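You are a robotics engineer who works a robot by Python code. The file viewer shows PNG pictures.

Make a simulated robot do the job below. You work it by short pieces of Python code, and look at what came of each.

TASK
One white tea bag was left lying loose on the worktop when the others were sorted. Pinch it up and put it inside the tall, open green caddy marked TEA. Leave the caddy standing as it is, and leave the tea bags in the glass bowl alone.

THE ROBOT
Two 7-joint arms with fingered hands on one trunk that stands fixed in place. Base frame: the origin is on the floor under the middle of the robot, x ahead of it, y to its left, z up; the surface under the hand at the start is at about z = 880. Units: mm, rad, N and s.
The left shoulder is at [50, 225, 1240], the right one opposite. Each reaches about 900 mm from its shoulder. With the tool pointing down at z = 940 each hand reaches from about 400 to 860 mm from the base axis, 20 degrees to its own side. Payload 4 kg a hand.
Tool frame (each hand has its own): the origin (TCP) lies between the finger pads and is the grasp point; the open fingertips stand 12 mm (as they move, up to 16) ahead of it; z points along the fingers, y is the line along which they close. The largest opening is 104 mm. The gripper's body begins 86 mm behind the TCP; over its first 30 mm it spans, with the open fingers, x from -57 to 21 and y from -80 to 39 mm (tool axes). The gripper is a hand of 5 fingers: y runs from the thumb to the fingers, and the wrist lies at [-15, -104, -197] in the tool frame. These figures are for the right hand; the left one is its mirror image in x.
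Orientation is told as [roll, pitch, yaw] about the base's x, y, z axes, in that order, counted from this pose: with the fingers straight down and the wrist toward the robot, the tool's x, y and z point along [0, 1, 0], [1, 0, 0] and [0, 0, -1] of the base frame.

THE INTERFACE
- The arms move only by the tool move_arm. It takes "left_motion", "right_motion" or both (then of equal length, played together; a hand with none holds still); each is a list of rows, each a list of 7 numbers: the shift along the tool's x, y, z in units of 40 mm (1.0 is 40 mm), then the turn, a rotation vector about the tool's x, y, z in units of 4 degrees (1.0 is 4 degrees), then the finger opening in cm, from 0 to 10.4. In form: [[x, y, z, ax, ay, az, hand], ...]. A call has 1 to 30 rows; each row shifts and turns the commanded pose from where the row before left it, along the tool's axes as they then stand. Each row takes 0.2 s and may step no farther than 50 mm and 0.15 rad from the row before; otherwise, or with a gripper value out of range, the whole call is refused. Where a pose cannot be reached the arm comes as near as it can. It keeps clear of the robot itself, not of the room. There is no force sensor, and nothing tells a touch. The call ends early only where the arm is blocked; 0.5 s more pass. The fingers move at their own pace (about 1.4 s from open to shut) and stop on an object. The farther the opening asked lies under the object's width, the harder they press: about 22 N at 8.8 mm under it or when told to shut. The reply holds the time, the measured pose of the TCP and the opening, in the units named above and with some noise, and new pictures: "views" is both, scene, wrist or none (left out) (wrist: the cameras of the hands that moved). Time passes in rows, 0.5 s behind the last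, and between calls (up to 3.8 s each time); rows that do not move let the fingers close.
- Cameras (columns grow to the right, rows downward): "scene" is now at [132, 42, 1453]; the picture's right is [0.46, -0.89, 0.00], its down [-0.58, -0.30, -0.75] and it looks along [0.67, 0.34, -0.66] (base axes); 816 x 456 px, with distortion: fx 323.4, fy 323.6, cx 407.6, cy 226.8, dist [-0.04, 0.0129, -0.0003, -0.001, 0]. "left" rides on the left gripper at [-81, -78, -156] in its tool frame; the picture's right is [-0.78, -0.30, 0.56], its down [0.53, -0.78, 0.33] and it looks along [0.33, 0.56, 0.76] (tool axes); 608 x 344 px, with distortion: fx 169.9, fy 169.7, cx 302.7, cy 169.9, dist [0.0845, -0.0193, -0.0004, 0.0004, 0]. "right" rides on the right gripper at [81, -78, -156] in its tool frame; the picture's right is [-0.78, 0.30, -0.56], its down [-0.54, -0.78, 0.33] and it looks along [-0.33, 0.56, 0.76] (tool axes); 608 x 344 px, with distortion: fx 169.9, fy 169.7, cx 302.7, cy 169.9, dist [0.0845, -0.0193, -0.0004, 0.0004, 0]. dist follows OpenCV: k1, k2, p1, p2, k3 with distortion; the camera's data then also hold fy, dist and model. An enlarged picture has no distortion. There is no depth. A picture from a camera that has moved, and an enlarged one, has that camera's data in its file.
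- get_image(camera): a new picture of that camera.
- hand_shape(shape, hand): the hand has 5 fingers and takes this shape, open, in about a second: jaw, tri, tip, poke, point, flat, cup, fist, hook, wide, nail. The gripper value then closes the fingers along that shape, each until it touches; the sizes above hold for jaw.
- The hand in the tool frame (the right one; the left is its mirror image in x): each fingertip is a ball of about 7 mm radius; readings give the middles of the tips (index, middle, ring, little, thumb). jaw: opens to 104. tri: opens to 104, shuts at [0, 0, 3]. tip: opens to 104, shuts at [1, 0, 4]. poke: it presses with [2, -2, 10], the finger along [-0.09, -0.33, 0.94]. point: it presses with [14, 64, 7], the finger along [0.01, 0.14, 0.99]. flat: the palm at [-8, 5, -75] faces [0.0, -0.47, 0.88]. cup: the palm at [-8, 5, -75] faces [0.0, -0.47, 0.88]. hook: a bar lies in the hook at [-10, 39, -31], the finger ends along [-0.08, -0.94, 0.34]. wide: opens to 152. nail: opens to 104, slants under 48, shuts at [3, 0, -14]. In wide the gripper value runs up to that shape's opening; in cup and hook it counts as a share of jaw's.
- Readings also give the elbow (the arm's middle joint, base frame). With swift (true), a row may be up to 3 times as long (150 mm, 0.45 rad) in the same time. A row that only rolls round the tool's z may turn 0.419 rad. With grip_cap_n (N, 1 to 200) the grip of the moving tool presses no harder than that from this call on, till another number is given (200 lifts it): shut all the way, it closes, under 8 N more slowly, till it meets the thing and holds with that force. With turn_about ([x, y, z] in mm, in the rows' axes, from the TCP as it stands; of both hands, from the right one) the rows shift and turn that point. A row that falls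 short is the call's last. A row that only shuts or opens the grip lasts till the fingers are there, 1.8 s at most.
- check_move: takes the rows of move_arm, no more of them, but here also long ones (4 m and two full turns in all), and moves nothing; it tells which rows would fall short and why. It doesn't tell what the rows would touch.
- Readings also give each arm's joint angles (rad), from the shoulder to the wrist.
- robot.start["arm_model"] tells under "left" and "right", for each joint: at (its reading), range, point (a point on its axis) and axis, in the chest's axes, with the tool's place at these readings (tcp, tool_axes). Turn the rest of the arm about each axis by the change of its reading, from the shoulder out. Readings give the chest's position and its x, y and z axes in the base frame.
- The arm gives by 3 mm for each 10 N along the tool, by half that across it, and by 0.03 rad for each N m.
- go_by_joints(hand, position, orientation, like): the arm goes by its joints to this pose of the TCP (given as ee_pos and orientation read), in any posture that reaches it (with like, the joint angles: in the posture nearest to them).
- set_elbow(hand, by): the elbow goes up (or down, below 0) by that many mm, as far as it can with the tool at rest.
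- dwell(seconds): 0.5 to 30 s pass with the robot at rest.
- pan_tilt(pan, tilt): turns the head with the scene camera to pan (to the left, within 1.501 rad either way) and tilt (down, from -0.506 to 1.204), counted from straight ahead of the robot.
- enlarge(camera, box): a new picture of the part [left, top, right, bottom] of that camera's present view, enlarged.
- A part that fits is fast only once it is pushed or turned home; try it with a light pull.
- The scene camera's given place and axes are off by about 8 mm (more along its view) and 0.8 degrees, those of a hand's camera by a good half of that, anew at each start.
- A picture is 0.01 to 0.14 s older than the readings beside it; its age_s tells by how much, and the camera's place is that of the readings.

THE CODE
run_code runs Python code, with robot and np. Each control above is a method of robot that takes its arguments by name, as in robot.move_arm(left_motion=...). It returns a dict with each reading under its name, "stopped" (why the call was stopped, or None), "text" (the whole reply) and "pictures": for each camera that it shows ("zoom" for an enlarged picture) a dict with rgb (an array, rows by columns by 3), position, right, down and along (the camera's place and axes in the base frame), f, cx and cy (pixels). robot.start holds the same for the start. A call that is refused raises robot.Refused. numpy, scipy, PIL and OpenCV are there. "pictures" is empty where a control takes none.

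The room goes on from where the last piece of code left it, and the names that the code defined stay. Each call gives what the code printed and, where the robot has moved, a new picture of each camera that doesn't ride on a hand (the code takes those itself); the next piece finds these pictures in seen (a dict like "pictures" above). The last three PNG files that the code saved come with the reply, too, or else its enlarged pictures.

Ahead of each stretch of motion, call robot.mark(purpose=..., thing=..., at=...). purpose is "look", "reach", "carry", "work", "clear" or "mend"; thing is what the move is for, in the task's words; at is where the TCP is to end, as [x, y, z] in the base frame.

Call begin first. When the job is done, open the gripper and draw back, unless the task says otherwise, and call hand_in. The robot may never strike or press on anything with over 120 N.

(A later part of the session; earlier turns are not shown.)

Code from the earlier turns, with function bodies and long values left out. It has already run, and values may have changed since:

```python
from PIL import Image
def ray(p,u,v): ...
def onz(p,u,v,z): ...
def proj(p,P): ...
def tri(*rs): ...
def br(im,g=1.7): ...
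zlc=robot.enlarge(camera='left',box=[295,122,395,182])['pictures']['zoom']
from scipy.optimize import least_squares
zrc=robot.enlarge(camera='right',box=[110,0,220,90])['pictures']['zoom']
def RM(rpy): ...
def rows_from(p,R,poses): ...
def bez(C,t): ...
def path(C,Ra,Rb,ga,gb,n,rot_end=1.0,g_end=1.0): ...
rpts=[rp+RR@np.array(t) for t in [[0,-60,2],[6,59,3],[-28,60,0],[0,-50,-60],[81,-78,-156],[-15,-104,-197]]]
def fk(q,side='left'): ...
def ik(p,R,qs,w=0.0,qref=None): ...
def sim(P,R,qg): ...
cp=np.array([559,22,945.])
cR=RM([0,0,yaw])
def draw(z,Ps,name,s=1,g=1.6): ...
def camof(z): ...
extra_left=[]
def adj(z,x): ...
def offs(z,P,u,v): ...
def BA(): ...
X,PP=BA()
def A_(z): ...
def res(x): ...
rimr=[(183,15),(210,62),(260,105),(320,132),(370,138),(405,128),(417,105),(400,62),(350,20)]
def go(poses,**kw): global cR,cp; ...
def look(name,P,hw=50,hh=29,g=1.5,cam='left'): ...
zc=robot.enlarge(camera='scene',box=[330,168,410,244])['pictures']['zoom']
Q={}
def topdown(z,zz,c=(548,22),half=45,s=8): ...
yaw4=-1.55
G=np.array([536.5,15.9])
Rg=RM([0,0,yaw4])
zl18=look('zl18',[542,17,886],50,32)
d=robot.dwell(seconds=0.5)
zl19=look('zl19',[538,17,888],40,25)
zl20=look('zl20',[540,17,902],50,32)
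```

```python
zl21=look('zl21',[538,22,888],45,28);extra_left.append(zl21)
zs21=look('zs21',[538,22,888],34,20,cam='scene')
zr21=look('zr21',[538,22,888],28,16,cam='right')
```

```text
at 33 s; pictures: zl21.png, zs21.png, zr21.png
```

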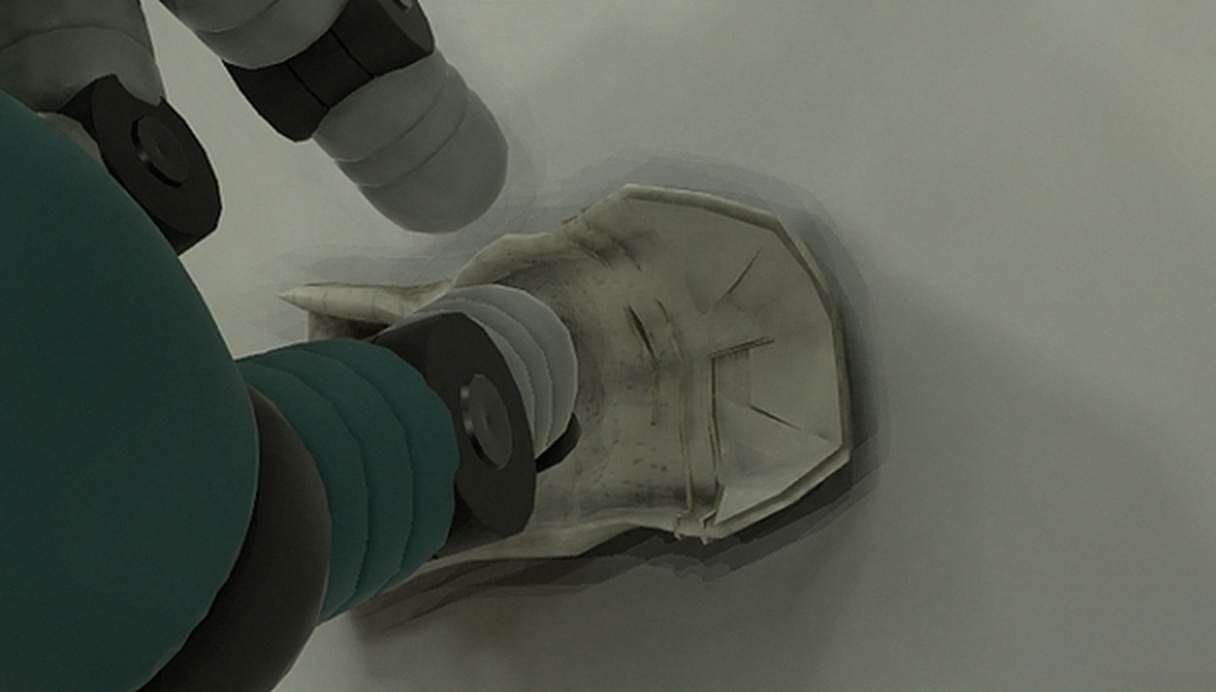

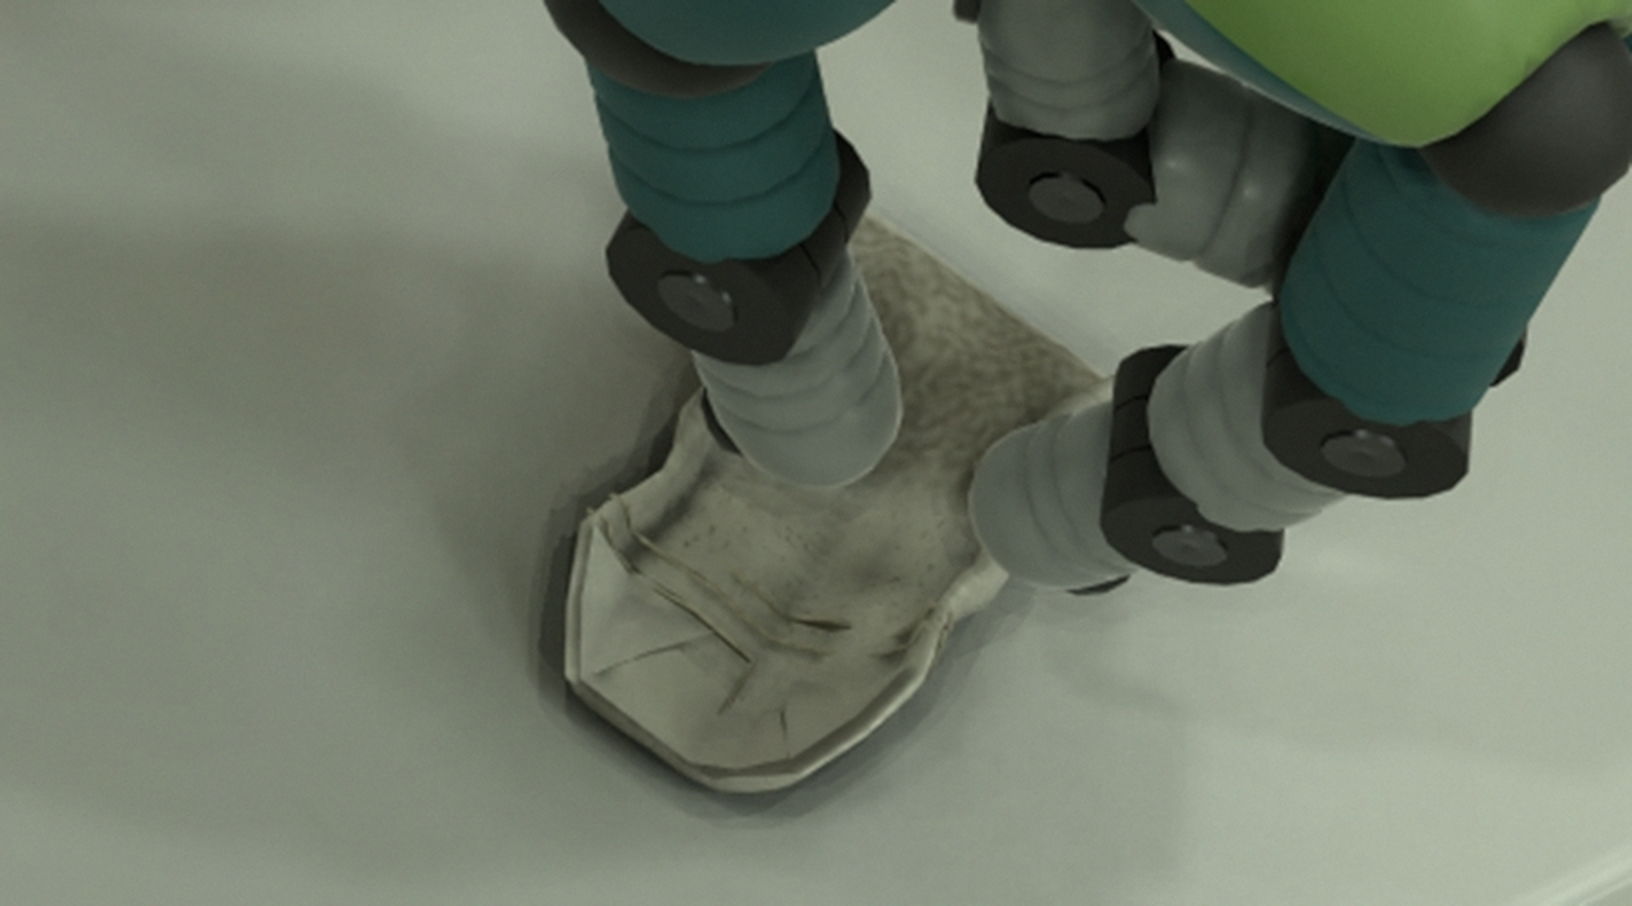

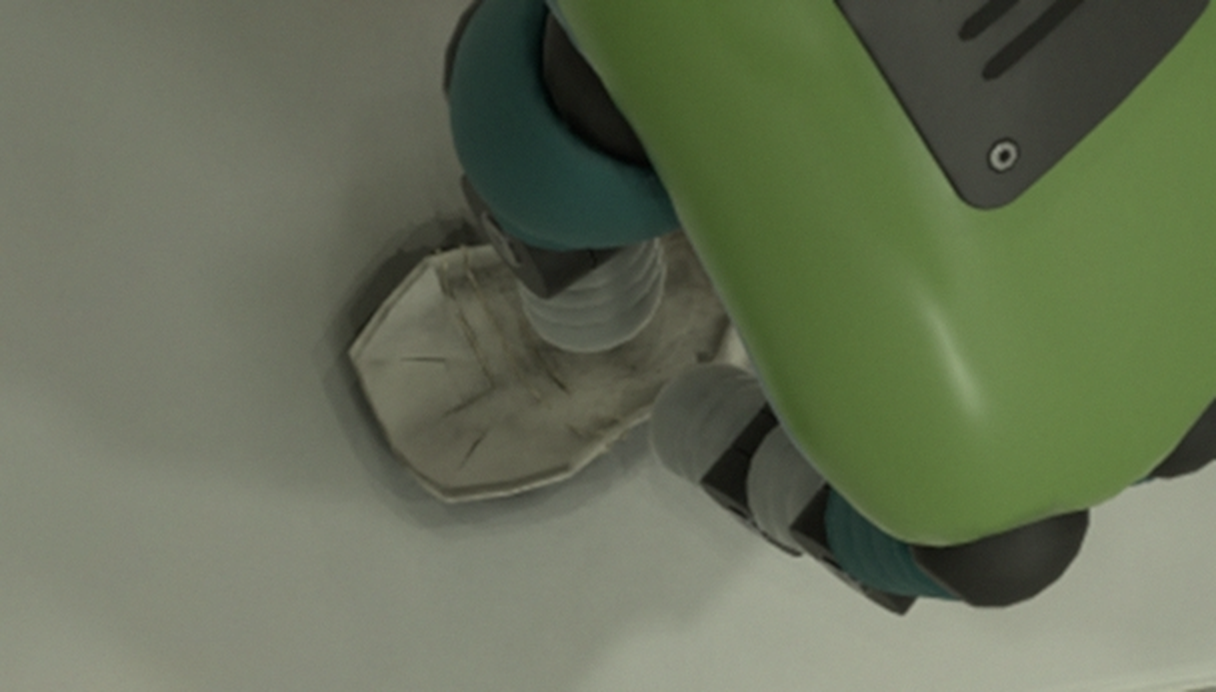

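```python
L=A_(zl21);S=adj(zs21,X[0:6]);Rr=adj(zr21,X[6:12])
o={'A':[(L,278,297),(S,1118,374)],'kn':[(L,577,555),(S,682,408)],
'knot_n':[(L,680,537),(S,613,495),(Rr,468,246)],'knot_f':[(L,580,216),(S,945,620),(Rr,612,442)],
'C':[(L,716,538),(S,583,522),(Rr,428,257)],'D':[(L,850,460),(S,566,680),(Rr,349,354)],
'E':[(L,780,216),(S,738,792),(Rr,447,502)],'F':[(L,628,185),(S,922,680),(Rr,572,474)],'staple':[(L,712,357),(S,750,661),(Rr,493,386)],'staple2':[(L,772,341),(S,721,712),(Rr,447,414)],'mark':[(L,628,308),(S,850,627),(Rr,566,392)]}
for n,v in o.items():
    P,e=tri(*[ray(z,u/2,w/2) for z,u,w in v]);Q[n]=P;print(n,P.round(1),np.round(e,1))
Image.fromarray(np.hstack([topdown(Rr,890,c=(540,22)),topdown(S,890,c=(540,22))])).save('td.png')
```

```text
A [568.    2.2 888.1] [1.8 1.8]
kn [549.9  36.9 880.1] [0.3 0.3]
knot_n [535.   40.2 885. ] [1.8 0.2 1.7]
knot_f [530.2  11.5 892.7] [1.9 0.5 1.9]
C [530.9  42.1 885.7] [2.1 0.4 1.7]
D [519.   39.2 879. ] [1.9 0.3 1.8]
E [513.5  20.  884.9] [2.6 3.3 2.1]
F [524.4  11.6 892.3] [1.8 0.3 1.6]
staple [527.8  25.1 879.8] [1.9 0.2 1.8]
staple2 [522.1  26.2 878.9] [1.7 0.3 1.7]
mark [532.3  18.6 884. ] [2.  0.6 1.7]
at 33 s; pictures: td.png
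```

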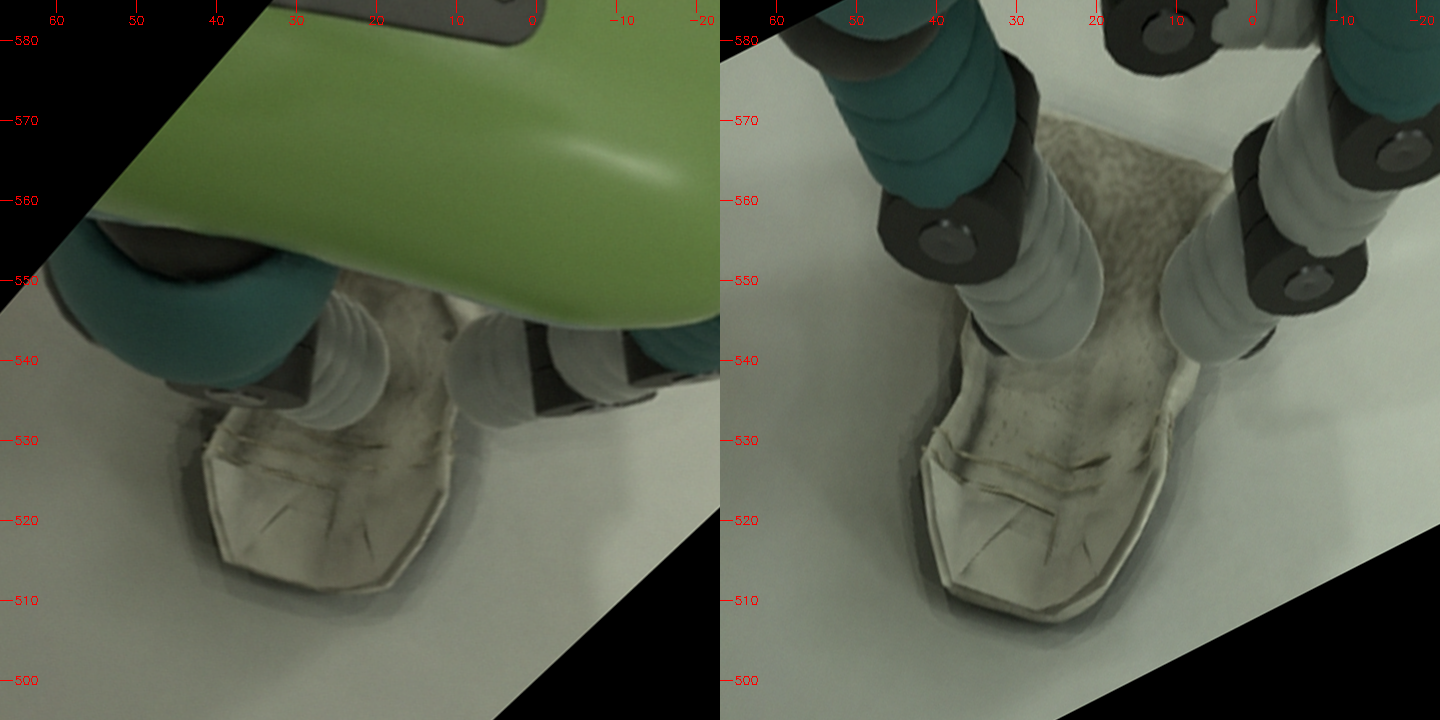

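```python
G0=cp[:2].copy();y0=yaw4;yaw5=-1.70;G=np.array([532.0,13.2]);Rg=RM([0,0,yaw5])
poses=[(np.r_[G0+(G-G0)*k,z],RM([0,0,y0+(yaw5-y0)*k]),o) for k,z,o in[(0.3,914,1.9),(0.7,912.5,1.9),(1,908,1.9),(1,901,1.9),(1,895,1.9),(1,891.8,1.9)]]
robot.mark(purpose='mend',thing='loose white tea bag',at=[532,13.2,891.8])
a17=go(poses,views='wrist',grip_cap_n=10)
zl22=look('zl22',[534,18,888],45,28);extra_left.append(zl22)
zs22=look('zs22',[536,18,888],34,20,cam='scene')
```

```text
stopped None t 34.2 [532.2, 13.2, 892.8] [-0.002, -0.004, -1.701] gap 16.4 [0.2, 16.5, 4.6] [-1.0, -17.1, 3.1] [1.112, 0.457, -1.297, 1.412, 1.66, -1.126, -0.92]
at 34 s; pictures: scene, zl22.png, zs22.png
```

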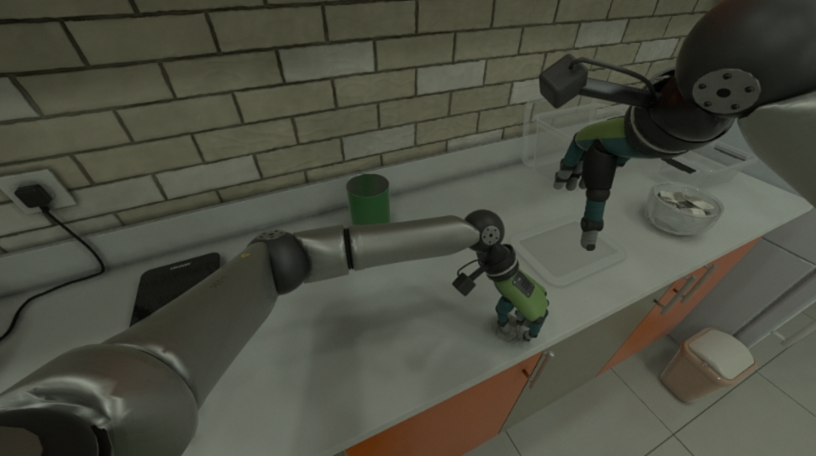

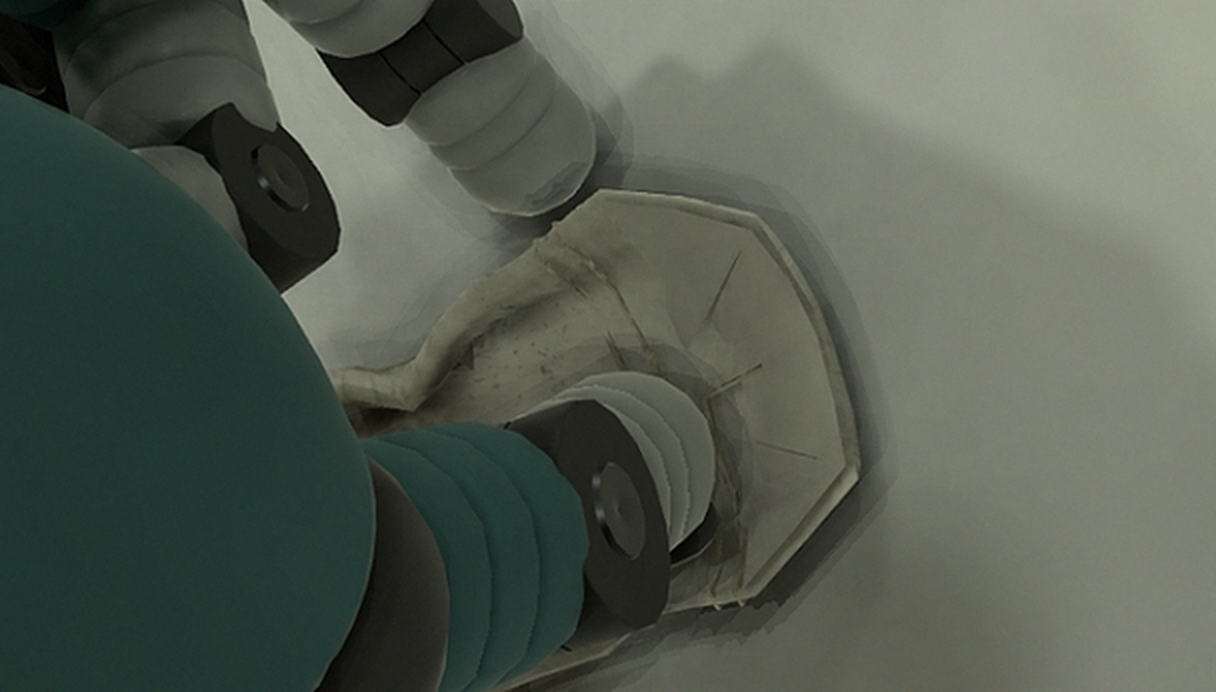

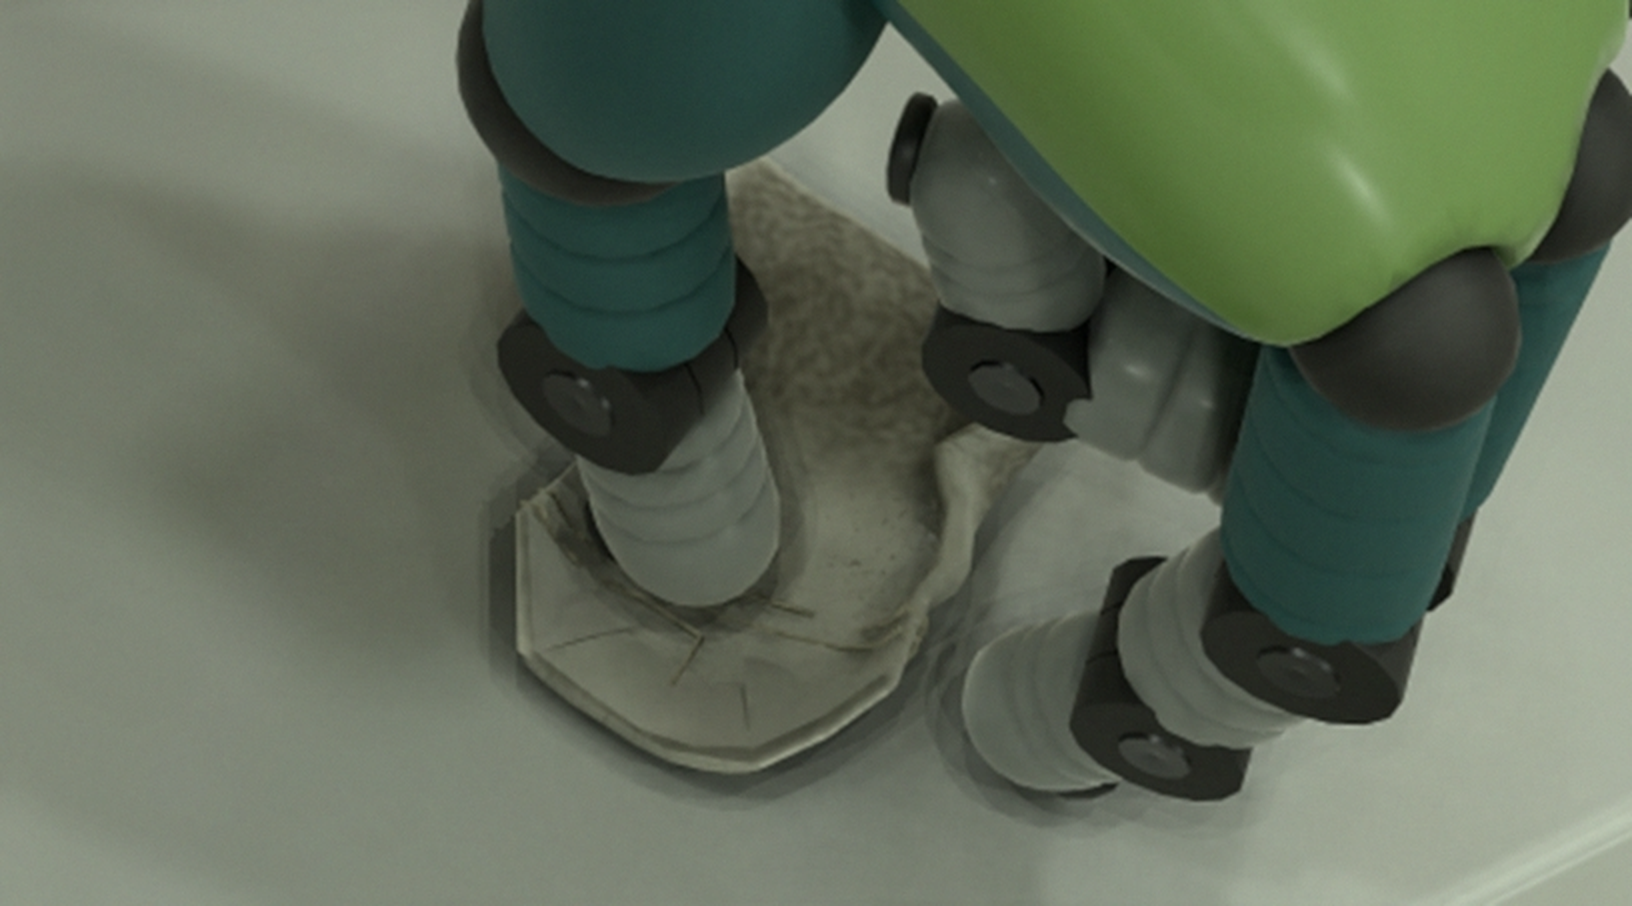

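```python
robot.mark(purpose='reach',thing='loose white tea bag',at=[532,13.2,891.8])
a18=go([(cp.copy(),Rg,0.0)]*5,grip_cap_n=3,views='wrist')
zl23=look('zl23',[534,18,888],40,25);extra_left.append(zl23)
zs23=look('zs23',[536,18,888],34,20,cam='scene')
zr23=look('zr23',[536,18,888],28,16,cam='right')
```

```text
stopped None t 35.8 [532.2, 13.2, 893.3] [0.0, -0.002, -1.701] gap 0.0 [-1.1, 4.6, 3.6] [0.1, -11.4, 4.0] [1.112, 0.457, -1.299, 1.412, 1.66, -1.127, -0.918]
at 38 s; pictures: scene, zl23.png, zs23.png, zr23.png
```

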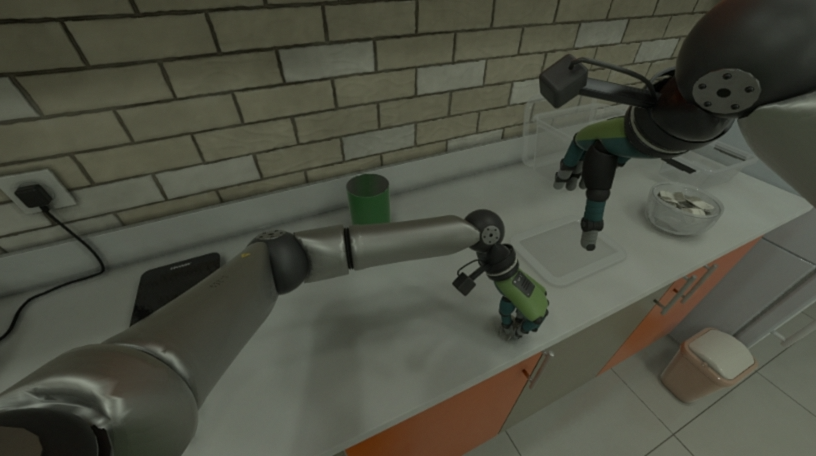

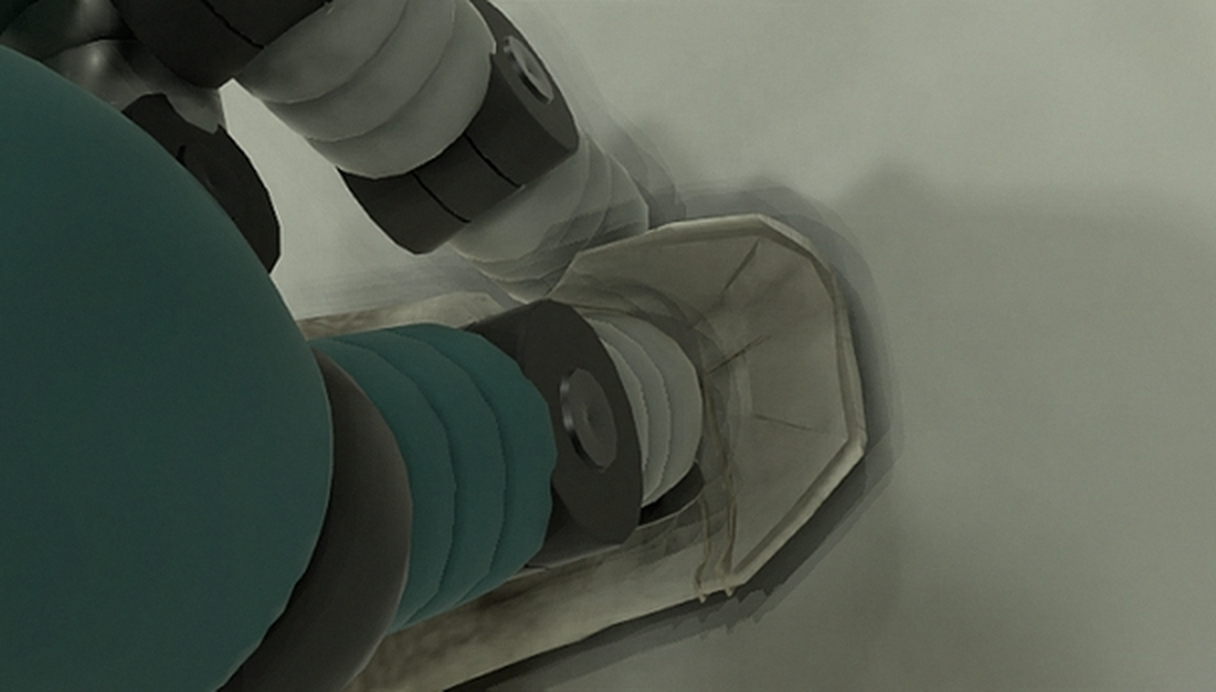

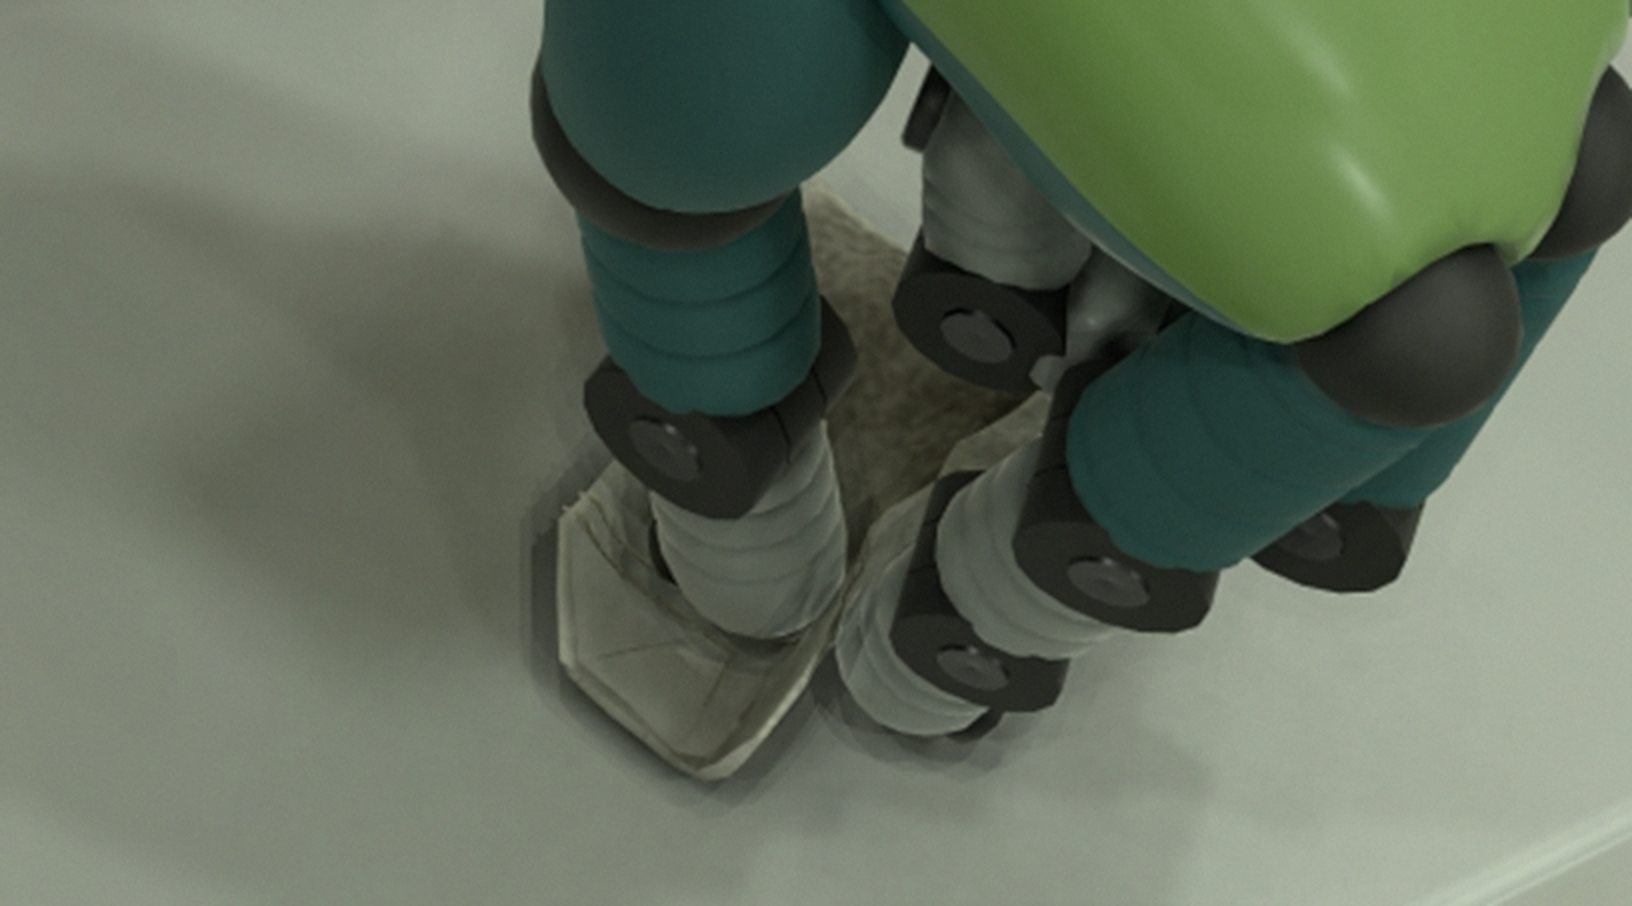

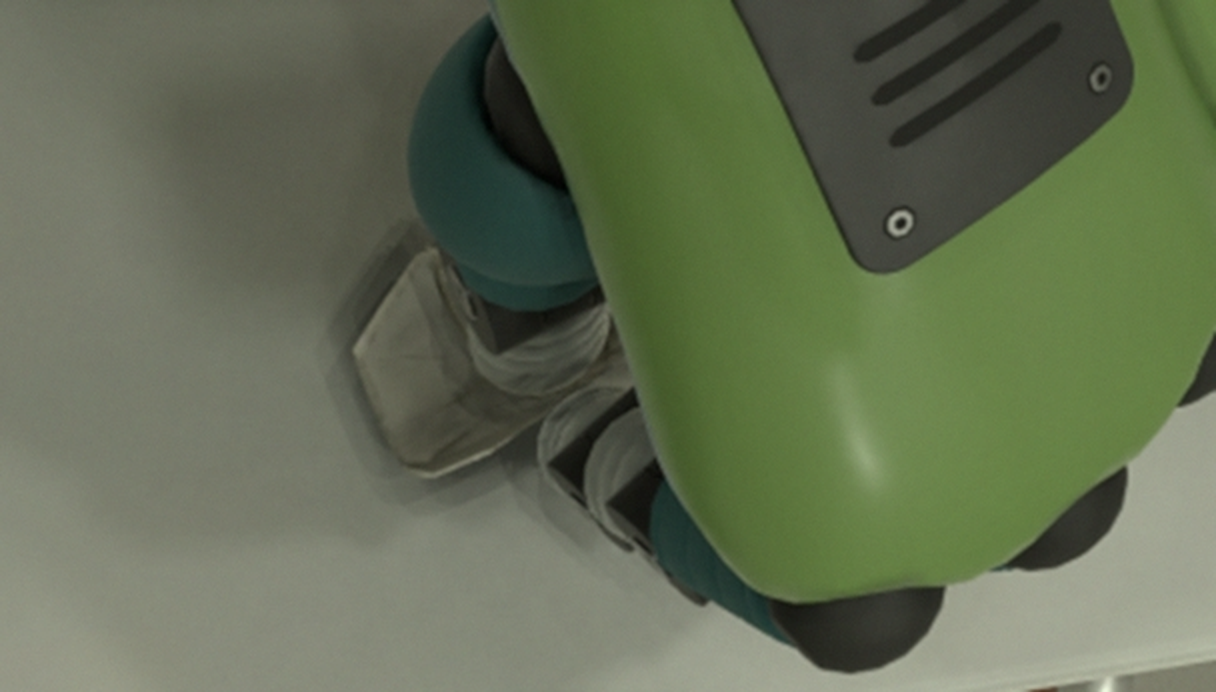

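```python
robot.mark(purpose='carry',thing='loose white tea bag',at=[532,13.2,917])
a19=go([(np.r_[G,z],Rg,0.0) for z in (895,901,909,917)],views='wrist')
zl24=look('zl24',[534,18,905],50,32);extra_left.append(zl24)
zs24=look('zs24',[536,18,905],36,24,cam='scene')
```

```text
stopped None t 39.4 [532.8, 13.1, 916.3] [-0.002, -0.002, -1.7] gap 0.0 [-0.8, 5.4, 5.2] [1.4, -10.4, 3.8] [1.14, 0.464, -1.281, 1.438, 1.667, -1.157, -0.887]
at 40 s; pictures: scene, zl24.png, zs24.png
```

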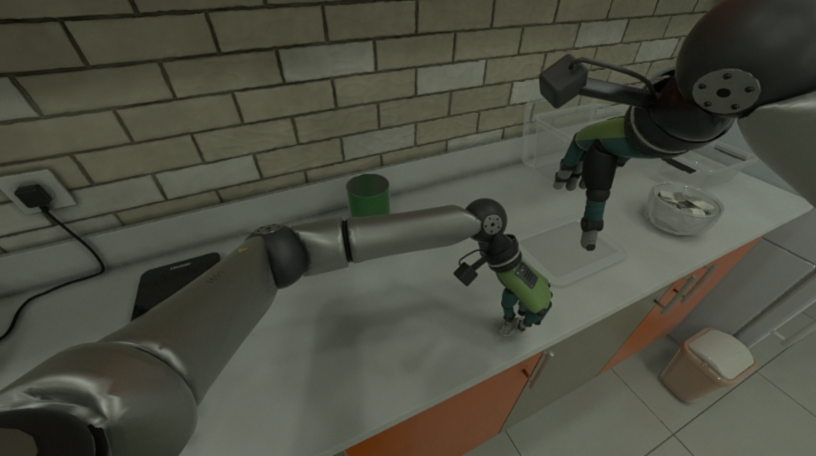

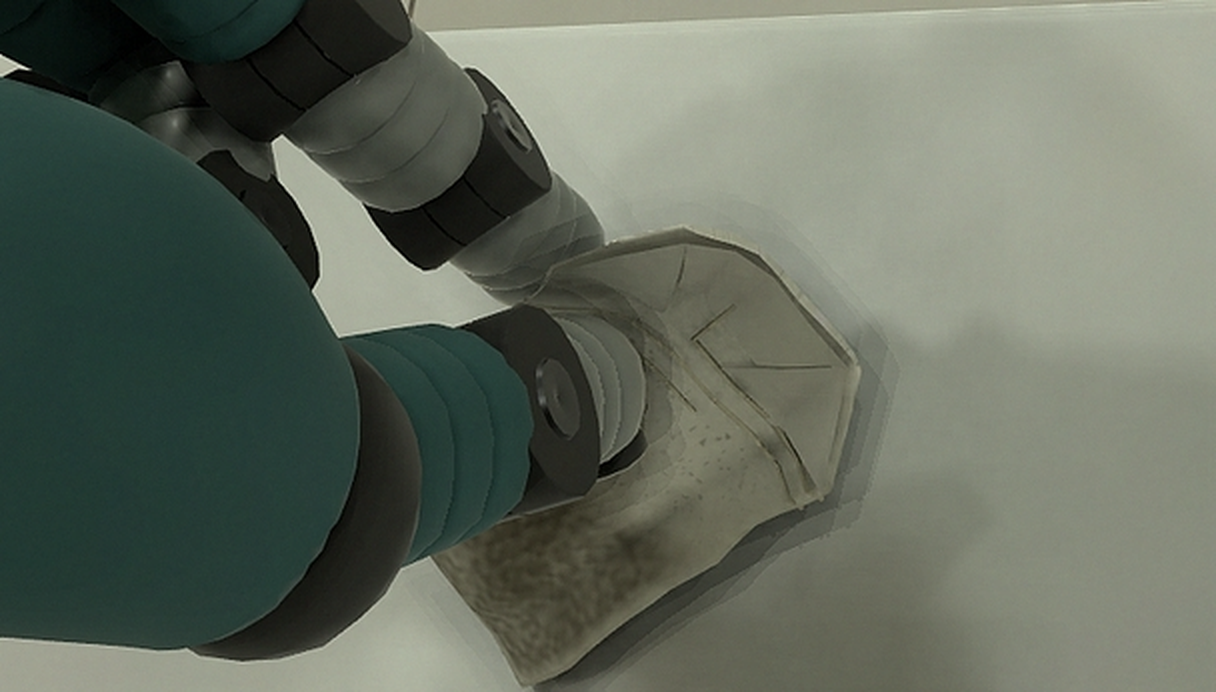

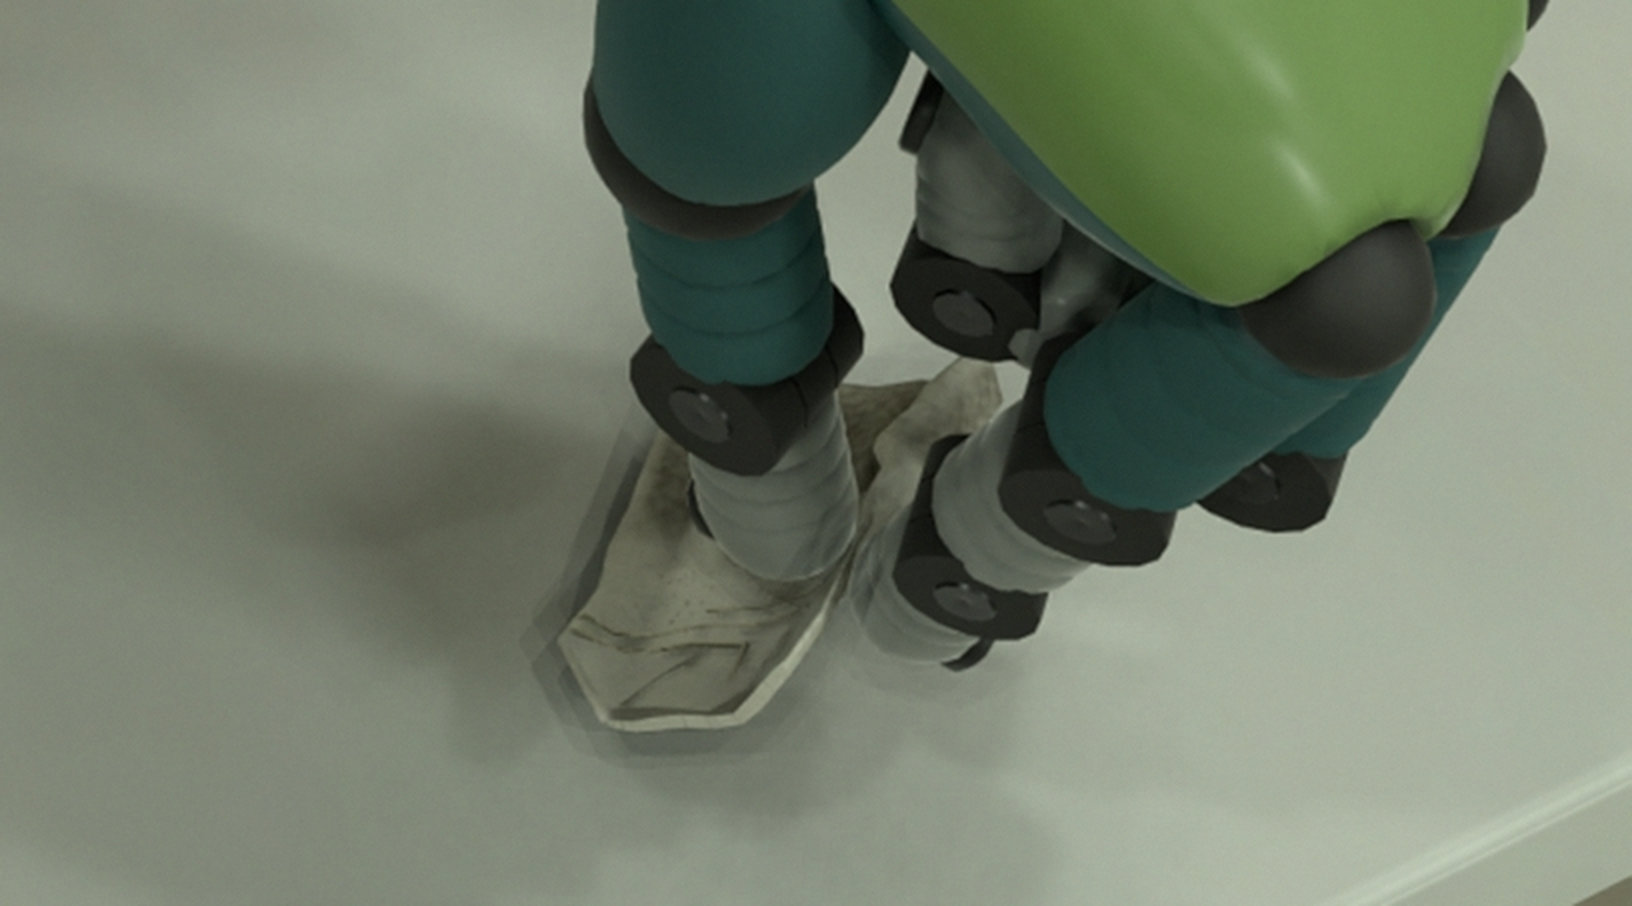

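```python
rimS=[(529,220),(540,180),(580,135),(650,96),(730,73),(810,65),(900,74),(980,104),(1030,150),(1045,195),(1030,235),(980,283),(900,323),(830,342),(765,348),(680,341),(600,310),(550,270)]
rimL=[(341,350),(350,295),(385,222),(430,171),(500,127),(580,110),(640,120),(695,160),(722,205),(730,255),(710,338),(670,400),(620,445),(560,475),(490,488),(430,479),(380,448),(350,400)]
Sc=adj(zc,X[0:6])
def res(x):
    r=[]
    for p,Ls,k in((Sc,rimS,2),(A_(zlc),rimL,2),(A_(zrc),rimr,1)):
        for uv in Ls:
            P=onz(p,uv[0]/k,uv[1]/k,x[2]);r.append(np.hypot(*(P[:2]-x[:2]))-x[3])
    return r
o=least_squares(res,[690,440,1000,50]);print('rim',o.x.round(1),np.round(o.fun,1));RIM=o.x
yaw6=-0.2;top=np.array([RIM[0],RIM[1],RIM[2]+80])
ps=path([cp,cp+[5,25,90],[620,250,top[2]+25],top],cR,RM([0,0,yaw6]),0,0,21)
for q,Qm,g_ in ps:
    lp=[q+Qm@np.array(t) for t in [[-81,-78,-156],[15,-104,-197],[-50,-110,-200],[0,0,-130]]]
    print(q.round(0),int(np.hypot(*(q[:2]-RIM[:2]))),[int(min(np.linalg.norm(a_-b) for b in rpts)) for a_ in lp])
print(robot.check_move(left_motion=rows_from(cp,cR,ps+[(top-[0,0,100],ps[-1][1],0)]))['text'])
```

```text
rim [ 684.1  431.8 1017.8   52.3] [ 1.3  1.4  1.2  1.   1.   1.   0.6 -0.2 -0.7 -0.4 -1.2 -2.  -1.5 -0.4
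  0.1  0.6 -0.1  0.4 -0.2 -0.9 -0.8 -0.2  0.4  0.7  0.7  0.2  0.4  0.3
 -0.3 -0.4 -0.5 -0.7 -0.7 -0.3 -0.  -0.1 -1.  -0.8  1.5  2.2  1.2  1.3
  0.9 -0.3 -4.5]
[533.  16. 924.] 442 [176, 125, 151, 156]
[535.  24. 941.] 434 [167, 123, 149, 139]
[540.  40. 963.] 417 [162, 128, 152, 117]
[547.  58. 982.] 397 [162, 141, 160, 102]
[554.  78. 999.] 376 [163, 159, 172, 94]
[ 562.  100. 1014.] 353 [167, 179, 185, 97]
[ 570.  122. 1028.] 330 [173, 200, 200, 108]
[ 579.  145. 1041.] 305 [181, 222, 215, 125]
[ 588.  168. 1053.] 280 [191, 244, 231, 146]
[ 596.  192. 1063.] 255 [202, 266, 242, 170]
[ 606.  216. 1072.] 229 [214, 288, 254, 195]
[ 615.  241. 1080.] 202 [226, 309, 266, 221]
[ 624.  266. 1087.] 176 [240, 330, 280, 247]
[ 633.  291. 1092.] 149 [255, 350, 295, 274]
[ 643.  317. 1097.] 122 [270, 369, 311, 302]
[ 652.  342. 1100.] 94 [286, 389, 328, 329]
[ 661.  368. 1101.] 67 [302, 407, 346, 356]
[ 671.  394. 1101.] 39 [320, 425, 364, 384]
[ 678.  414. 1100.] 18 [334, 439, 379, 405]
[ 682.  427. 1099.] 5 [342, 447, 386, 418]
[ 684.  432. 1098.] 0 [346, 450, 389, 423]
every row is in reach
left fingertips at the last pose, as now bent (base frame): [[690.0, 430.0, 993.0], [682.0, 442.0, 1051.0], [683.0, 458.0, 1059.0], [684.0, 470.0, 1064.0], [674.0, 435.0, 994.0]]
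at 44 s; pictures: scene
```

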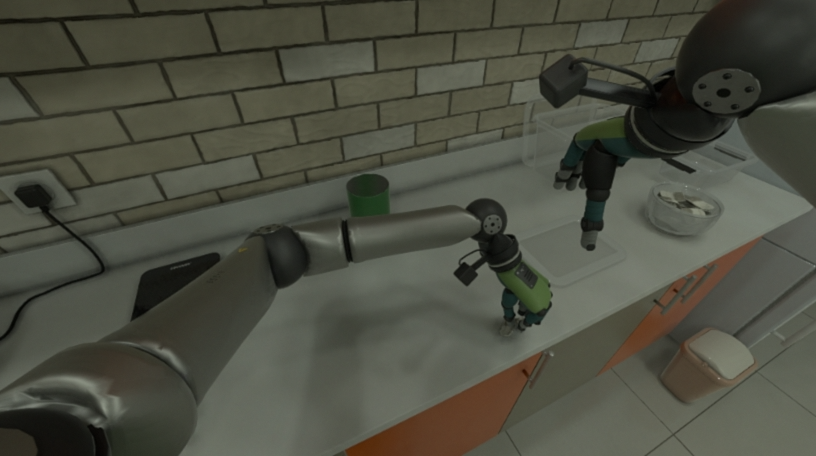

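```python
top=np.array([RIM[0]+4,RIM[1],RIM[2]+75])
ps=path([cp,cp+[5,45,70],[625,260,top[2]+25],top],cR,RM([0,0,yaw6]),0,0,21)
robot.mark(purpose='carry',thing='loose white tea bag',at=[float(v) for v in top.round(0)])
a20=go(ps,views='wrist')
zl25=look('zl25',top-[0,0,55],75,48,g=1.8);extra_left.append(zl25)
zs25=look('zs25',top-[0,0,50],60,42,cam='scene',g=2)
```

```text
stopped None t 48.9 [686.9, 432.1, 1092.9] [0.005, 0.0, -0.202] gap 0.0 [-0.8, 5.4, 5.2] [2.9, -8.7, 4.3] [1.431, 0.951, -1.161, 1.15, 1.395, -1.161, -0.049]
at 50 s; pictures: scene, zl25.png, zs25.png
```

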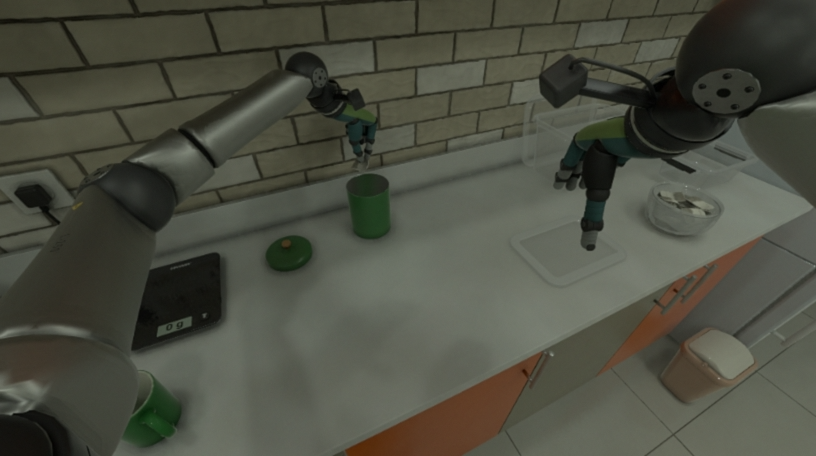

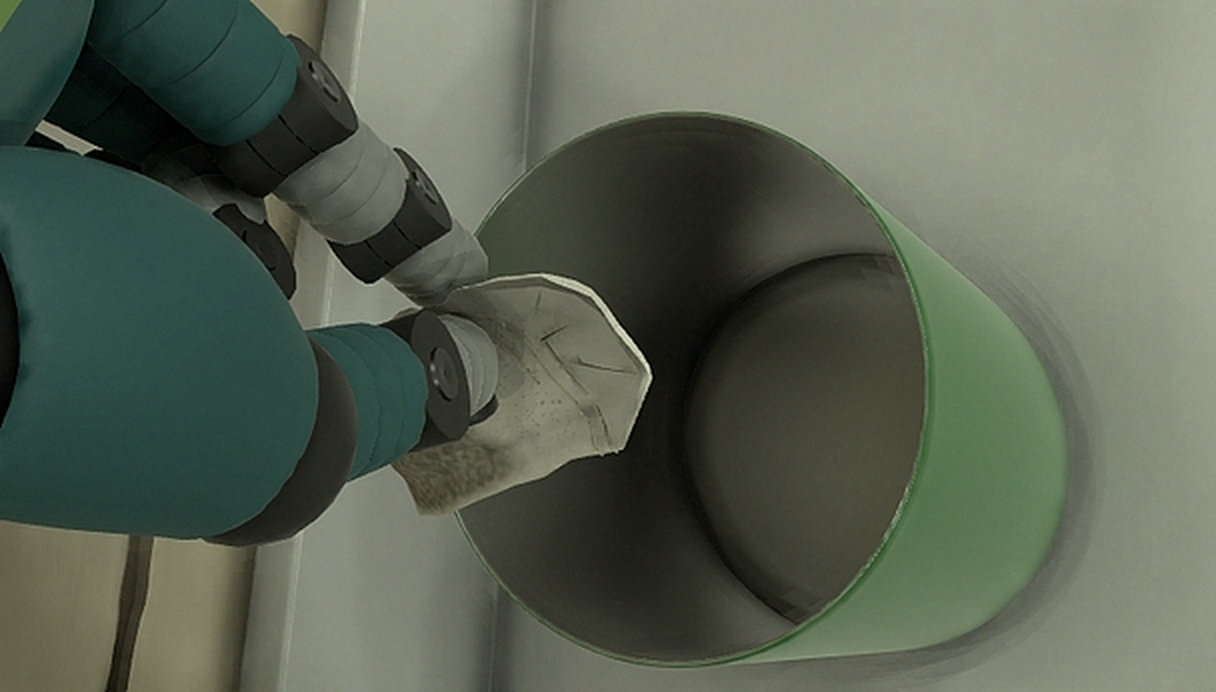

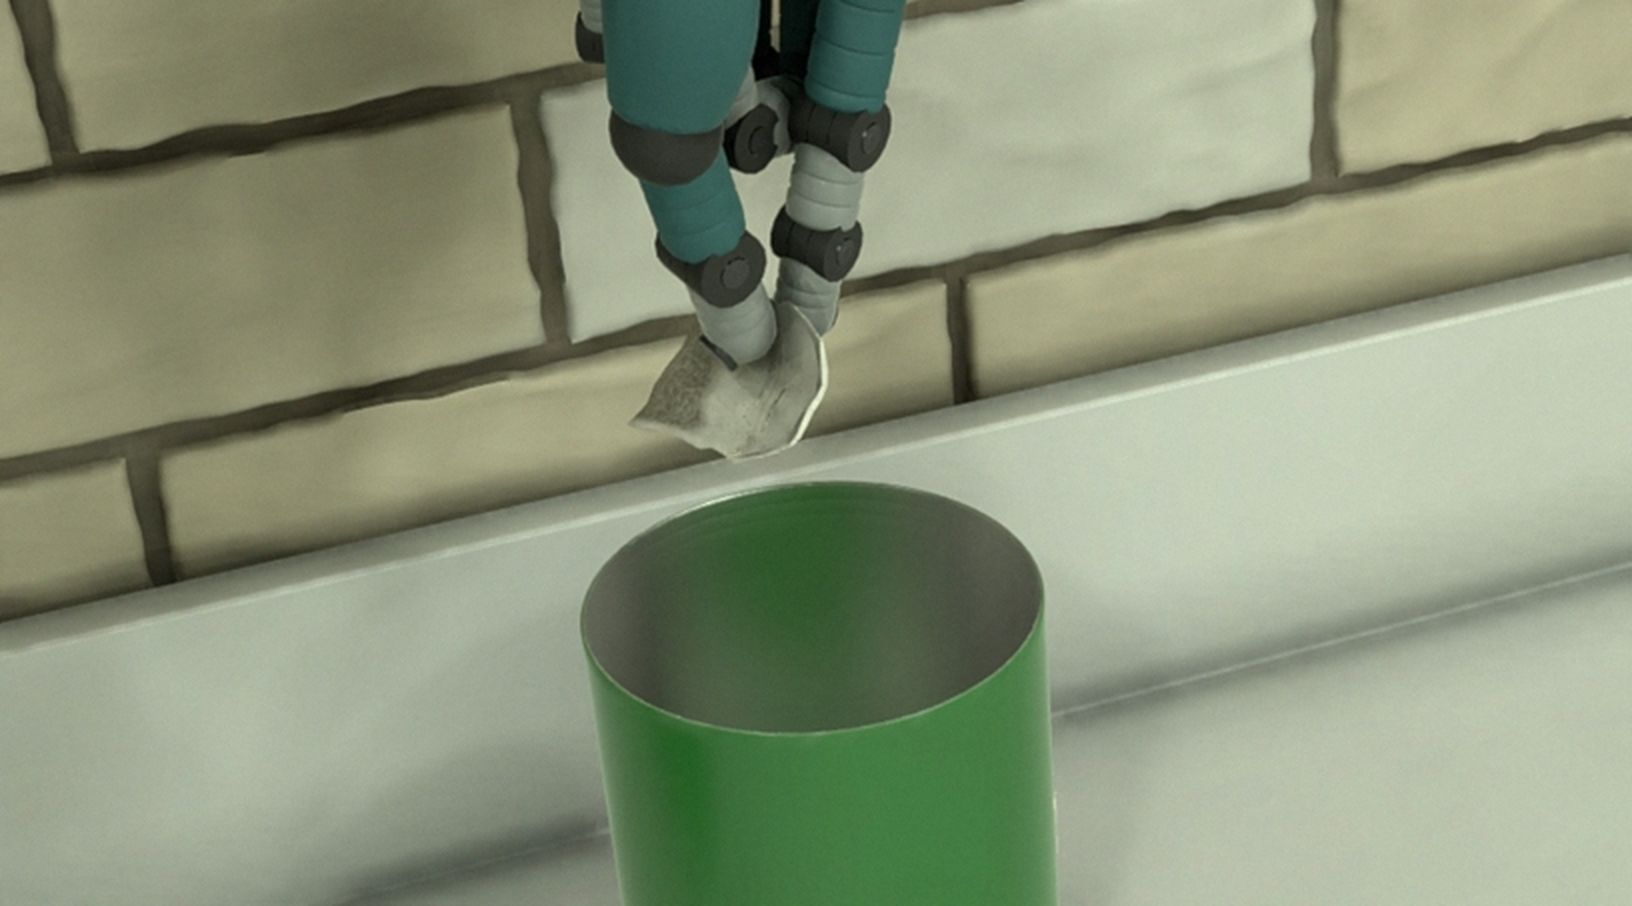

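```python
L=A_(zl25);S=adj(zs25,X[0:6])
rimH=[(690,111),(600,128),(530,168),(485,218),(460,525),(500,583),(570,638),(670,666),(760,650),(830,603),(890,530),(925,440),(930,350),(905,260),(850,180),(780,130)]
def res(x):
    r=[]
    for p,Ls,k in((Sc,rimS,2),(A_(zlc),rimL,2),(L,rimH,2)):
        for uv in Ls:
            P=onz(p,uv[0]/k,uv[1]/k,x[2]);r.append(np.hypot(*(P[:2]-x[:2]))-x[3])
    return r
o=least_squares(res,RIM);print('rim',o.x.round(1),np.abs(o.fun).max().round(1));RIM=o.x
T=np.array(a20['left_ee_pos']);off=[]
for n,ul,us in(('B',(422,514),(630,424)),('C',(622,450),(742,459)),('D',(652,376),(795,444))):
    P,e=tri(ray(L,ul[0]/2,ul[1]/2),ray(S,us[0]/2,us[1]/2));off.append(P-T);print(n,(P-T).round(1),np.round(e,1))
tgt=np.array([RIM[0]+3,RIM[1]-6,RIM[2]-18])
print(tgt,[round(float(np.hypot(*((tgt+v)[:2]-RIM[:2])))) for v in off])
if max(np.hypot(*((tgt+v)[:2]-RIM[:2])) for v in off)<46 and np.linalg.norm(tgt[:2]-cp[:2])<15:
    robot.mark(purpose='carry',thing='loose white tea bag',at=[float(v) for v in tgt.round(0)])
    ps=path([cp,np.r_[tgt[:2],cp[2]-20],np.r_[tgt[:2],cp[2]-40],tgt],cR,cR,0,0,7)
    a21=go(ps,views='wrist')
    zl26=look('zl26',tgt-[0,0,5],80,52,g=1.9);extra_left.append(zl26)
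    zs26=look('zs26',tgt+[0,0,15],60,42,cam='scene',g=2)
```

```text
rim [ 686.3  433.  1016.5   52.5] 2.4
B [ -9.   39.8 -36.5] [1.4 1.4]
C [-27.4  -2.8 -24. ] [0.7 0.7]
D [-23.9 -14.5 -19. ] [0.8 0.8]
[689.33713002 427.00007224 998.50701944] [34, 26, 29]
stopped None t 51.6 [688.6, 426.3, 997.0] [0.0, -0.002, -0.206] gap 0.0 [-0.8, 5.4, 5.2] [2.9, -8.7, 4.3] [1.276, 0.955, -1.203, 1.161, 1.389, -0.967, -0.04]
at 53 s; pictures: scene, zl26.png, zs26.png
```

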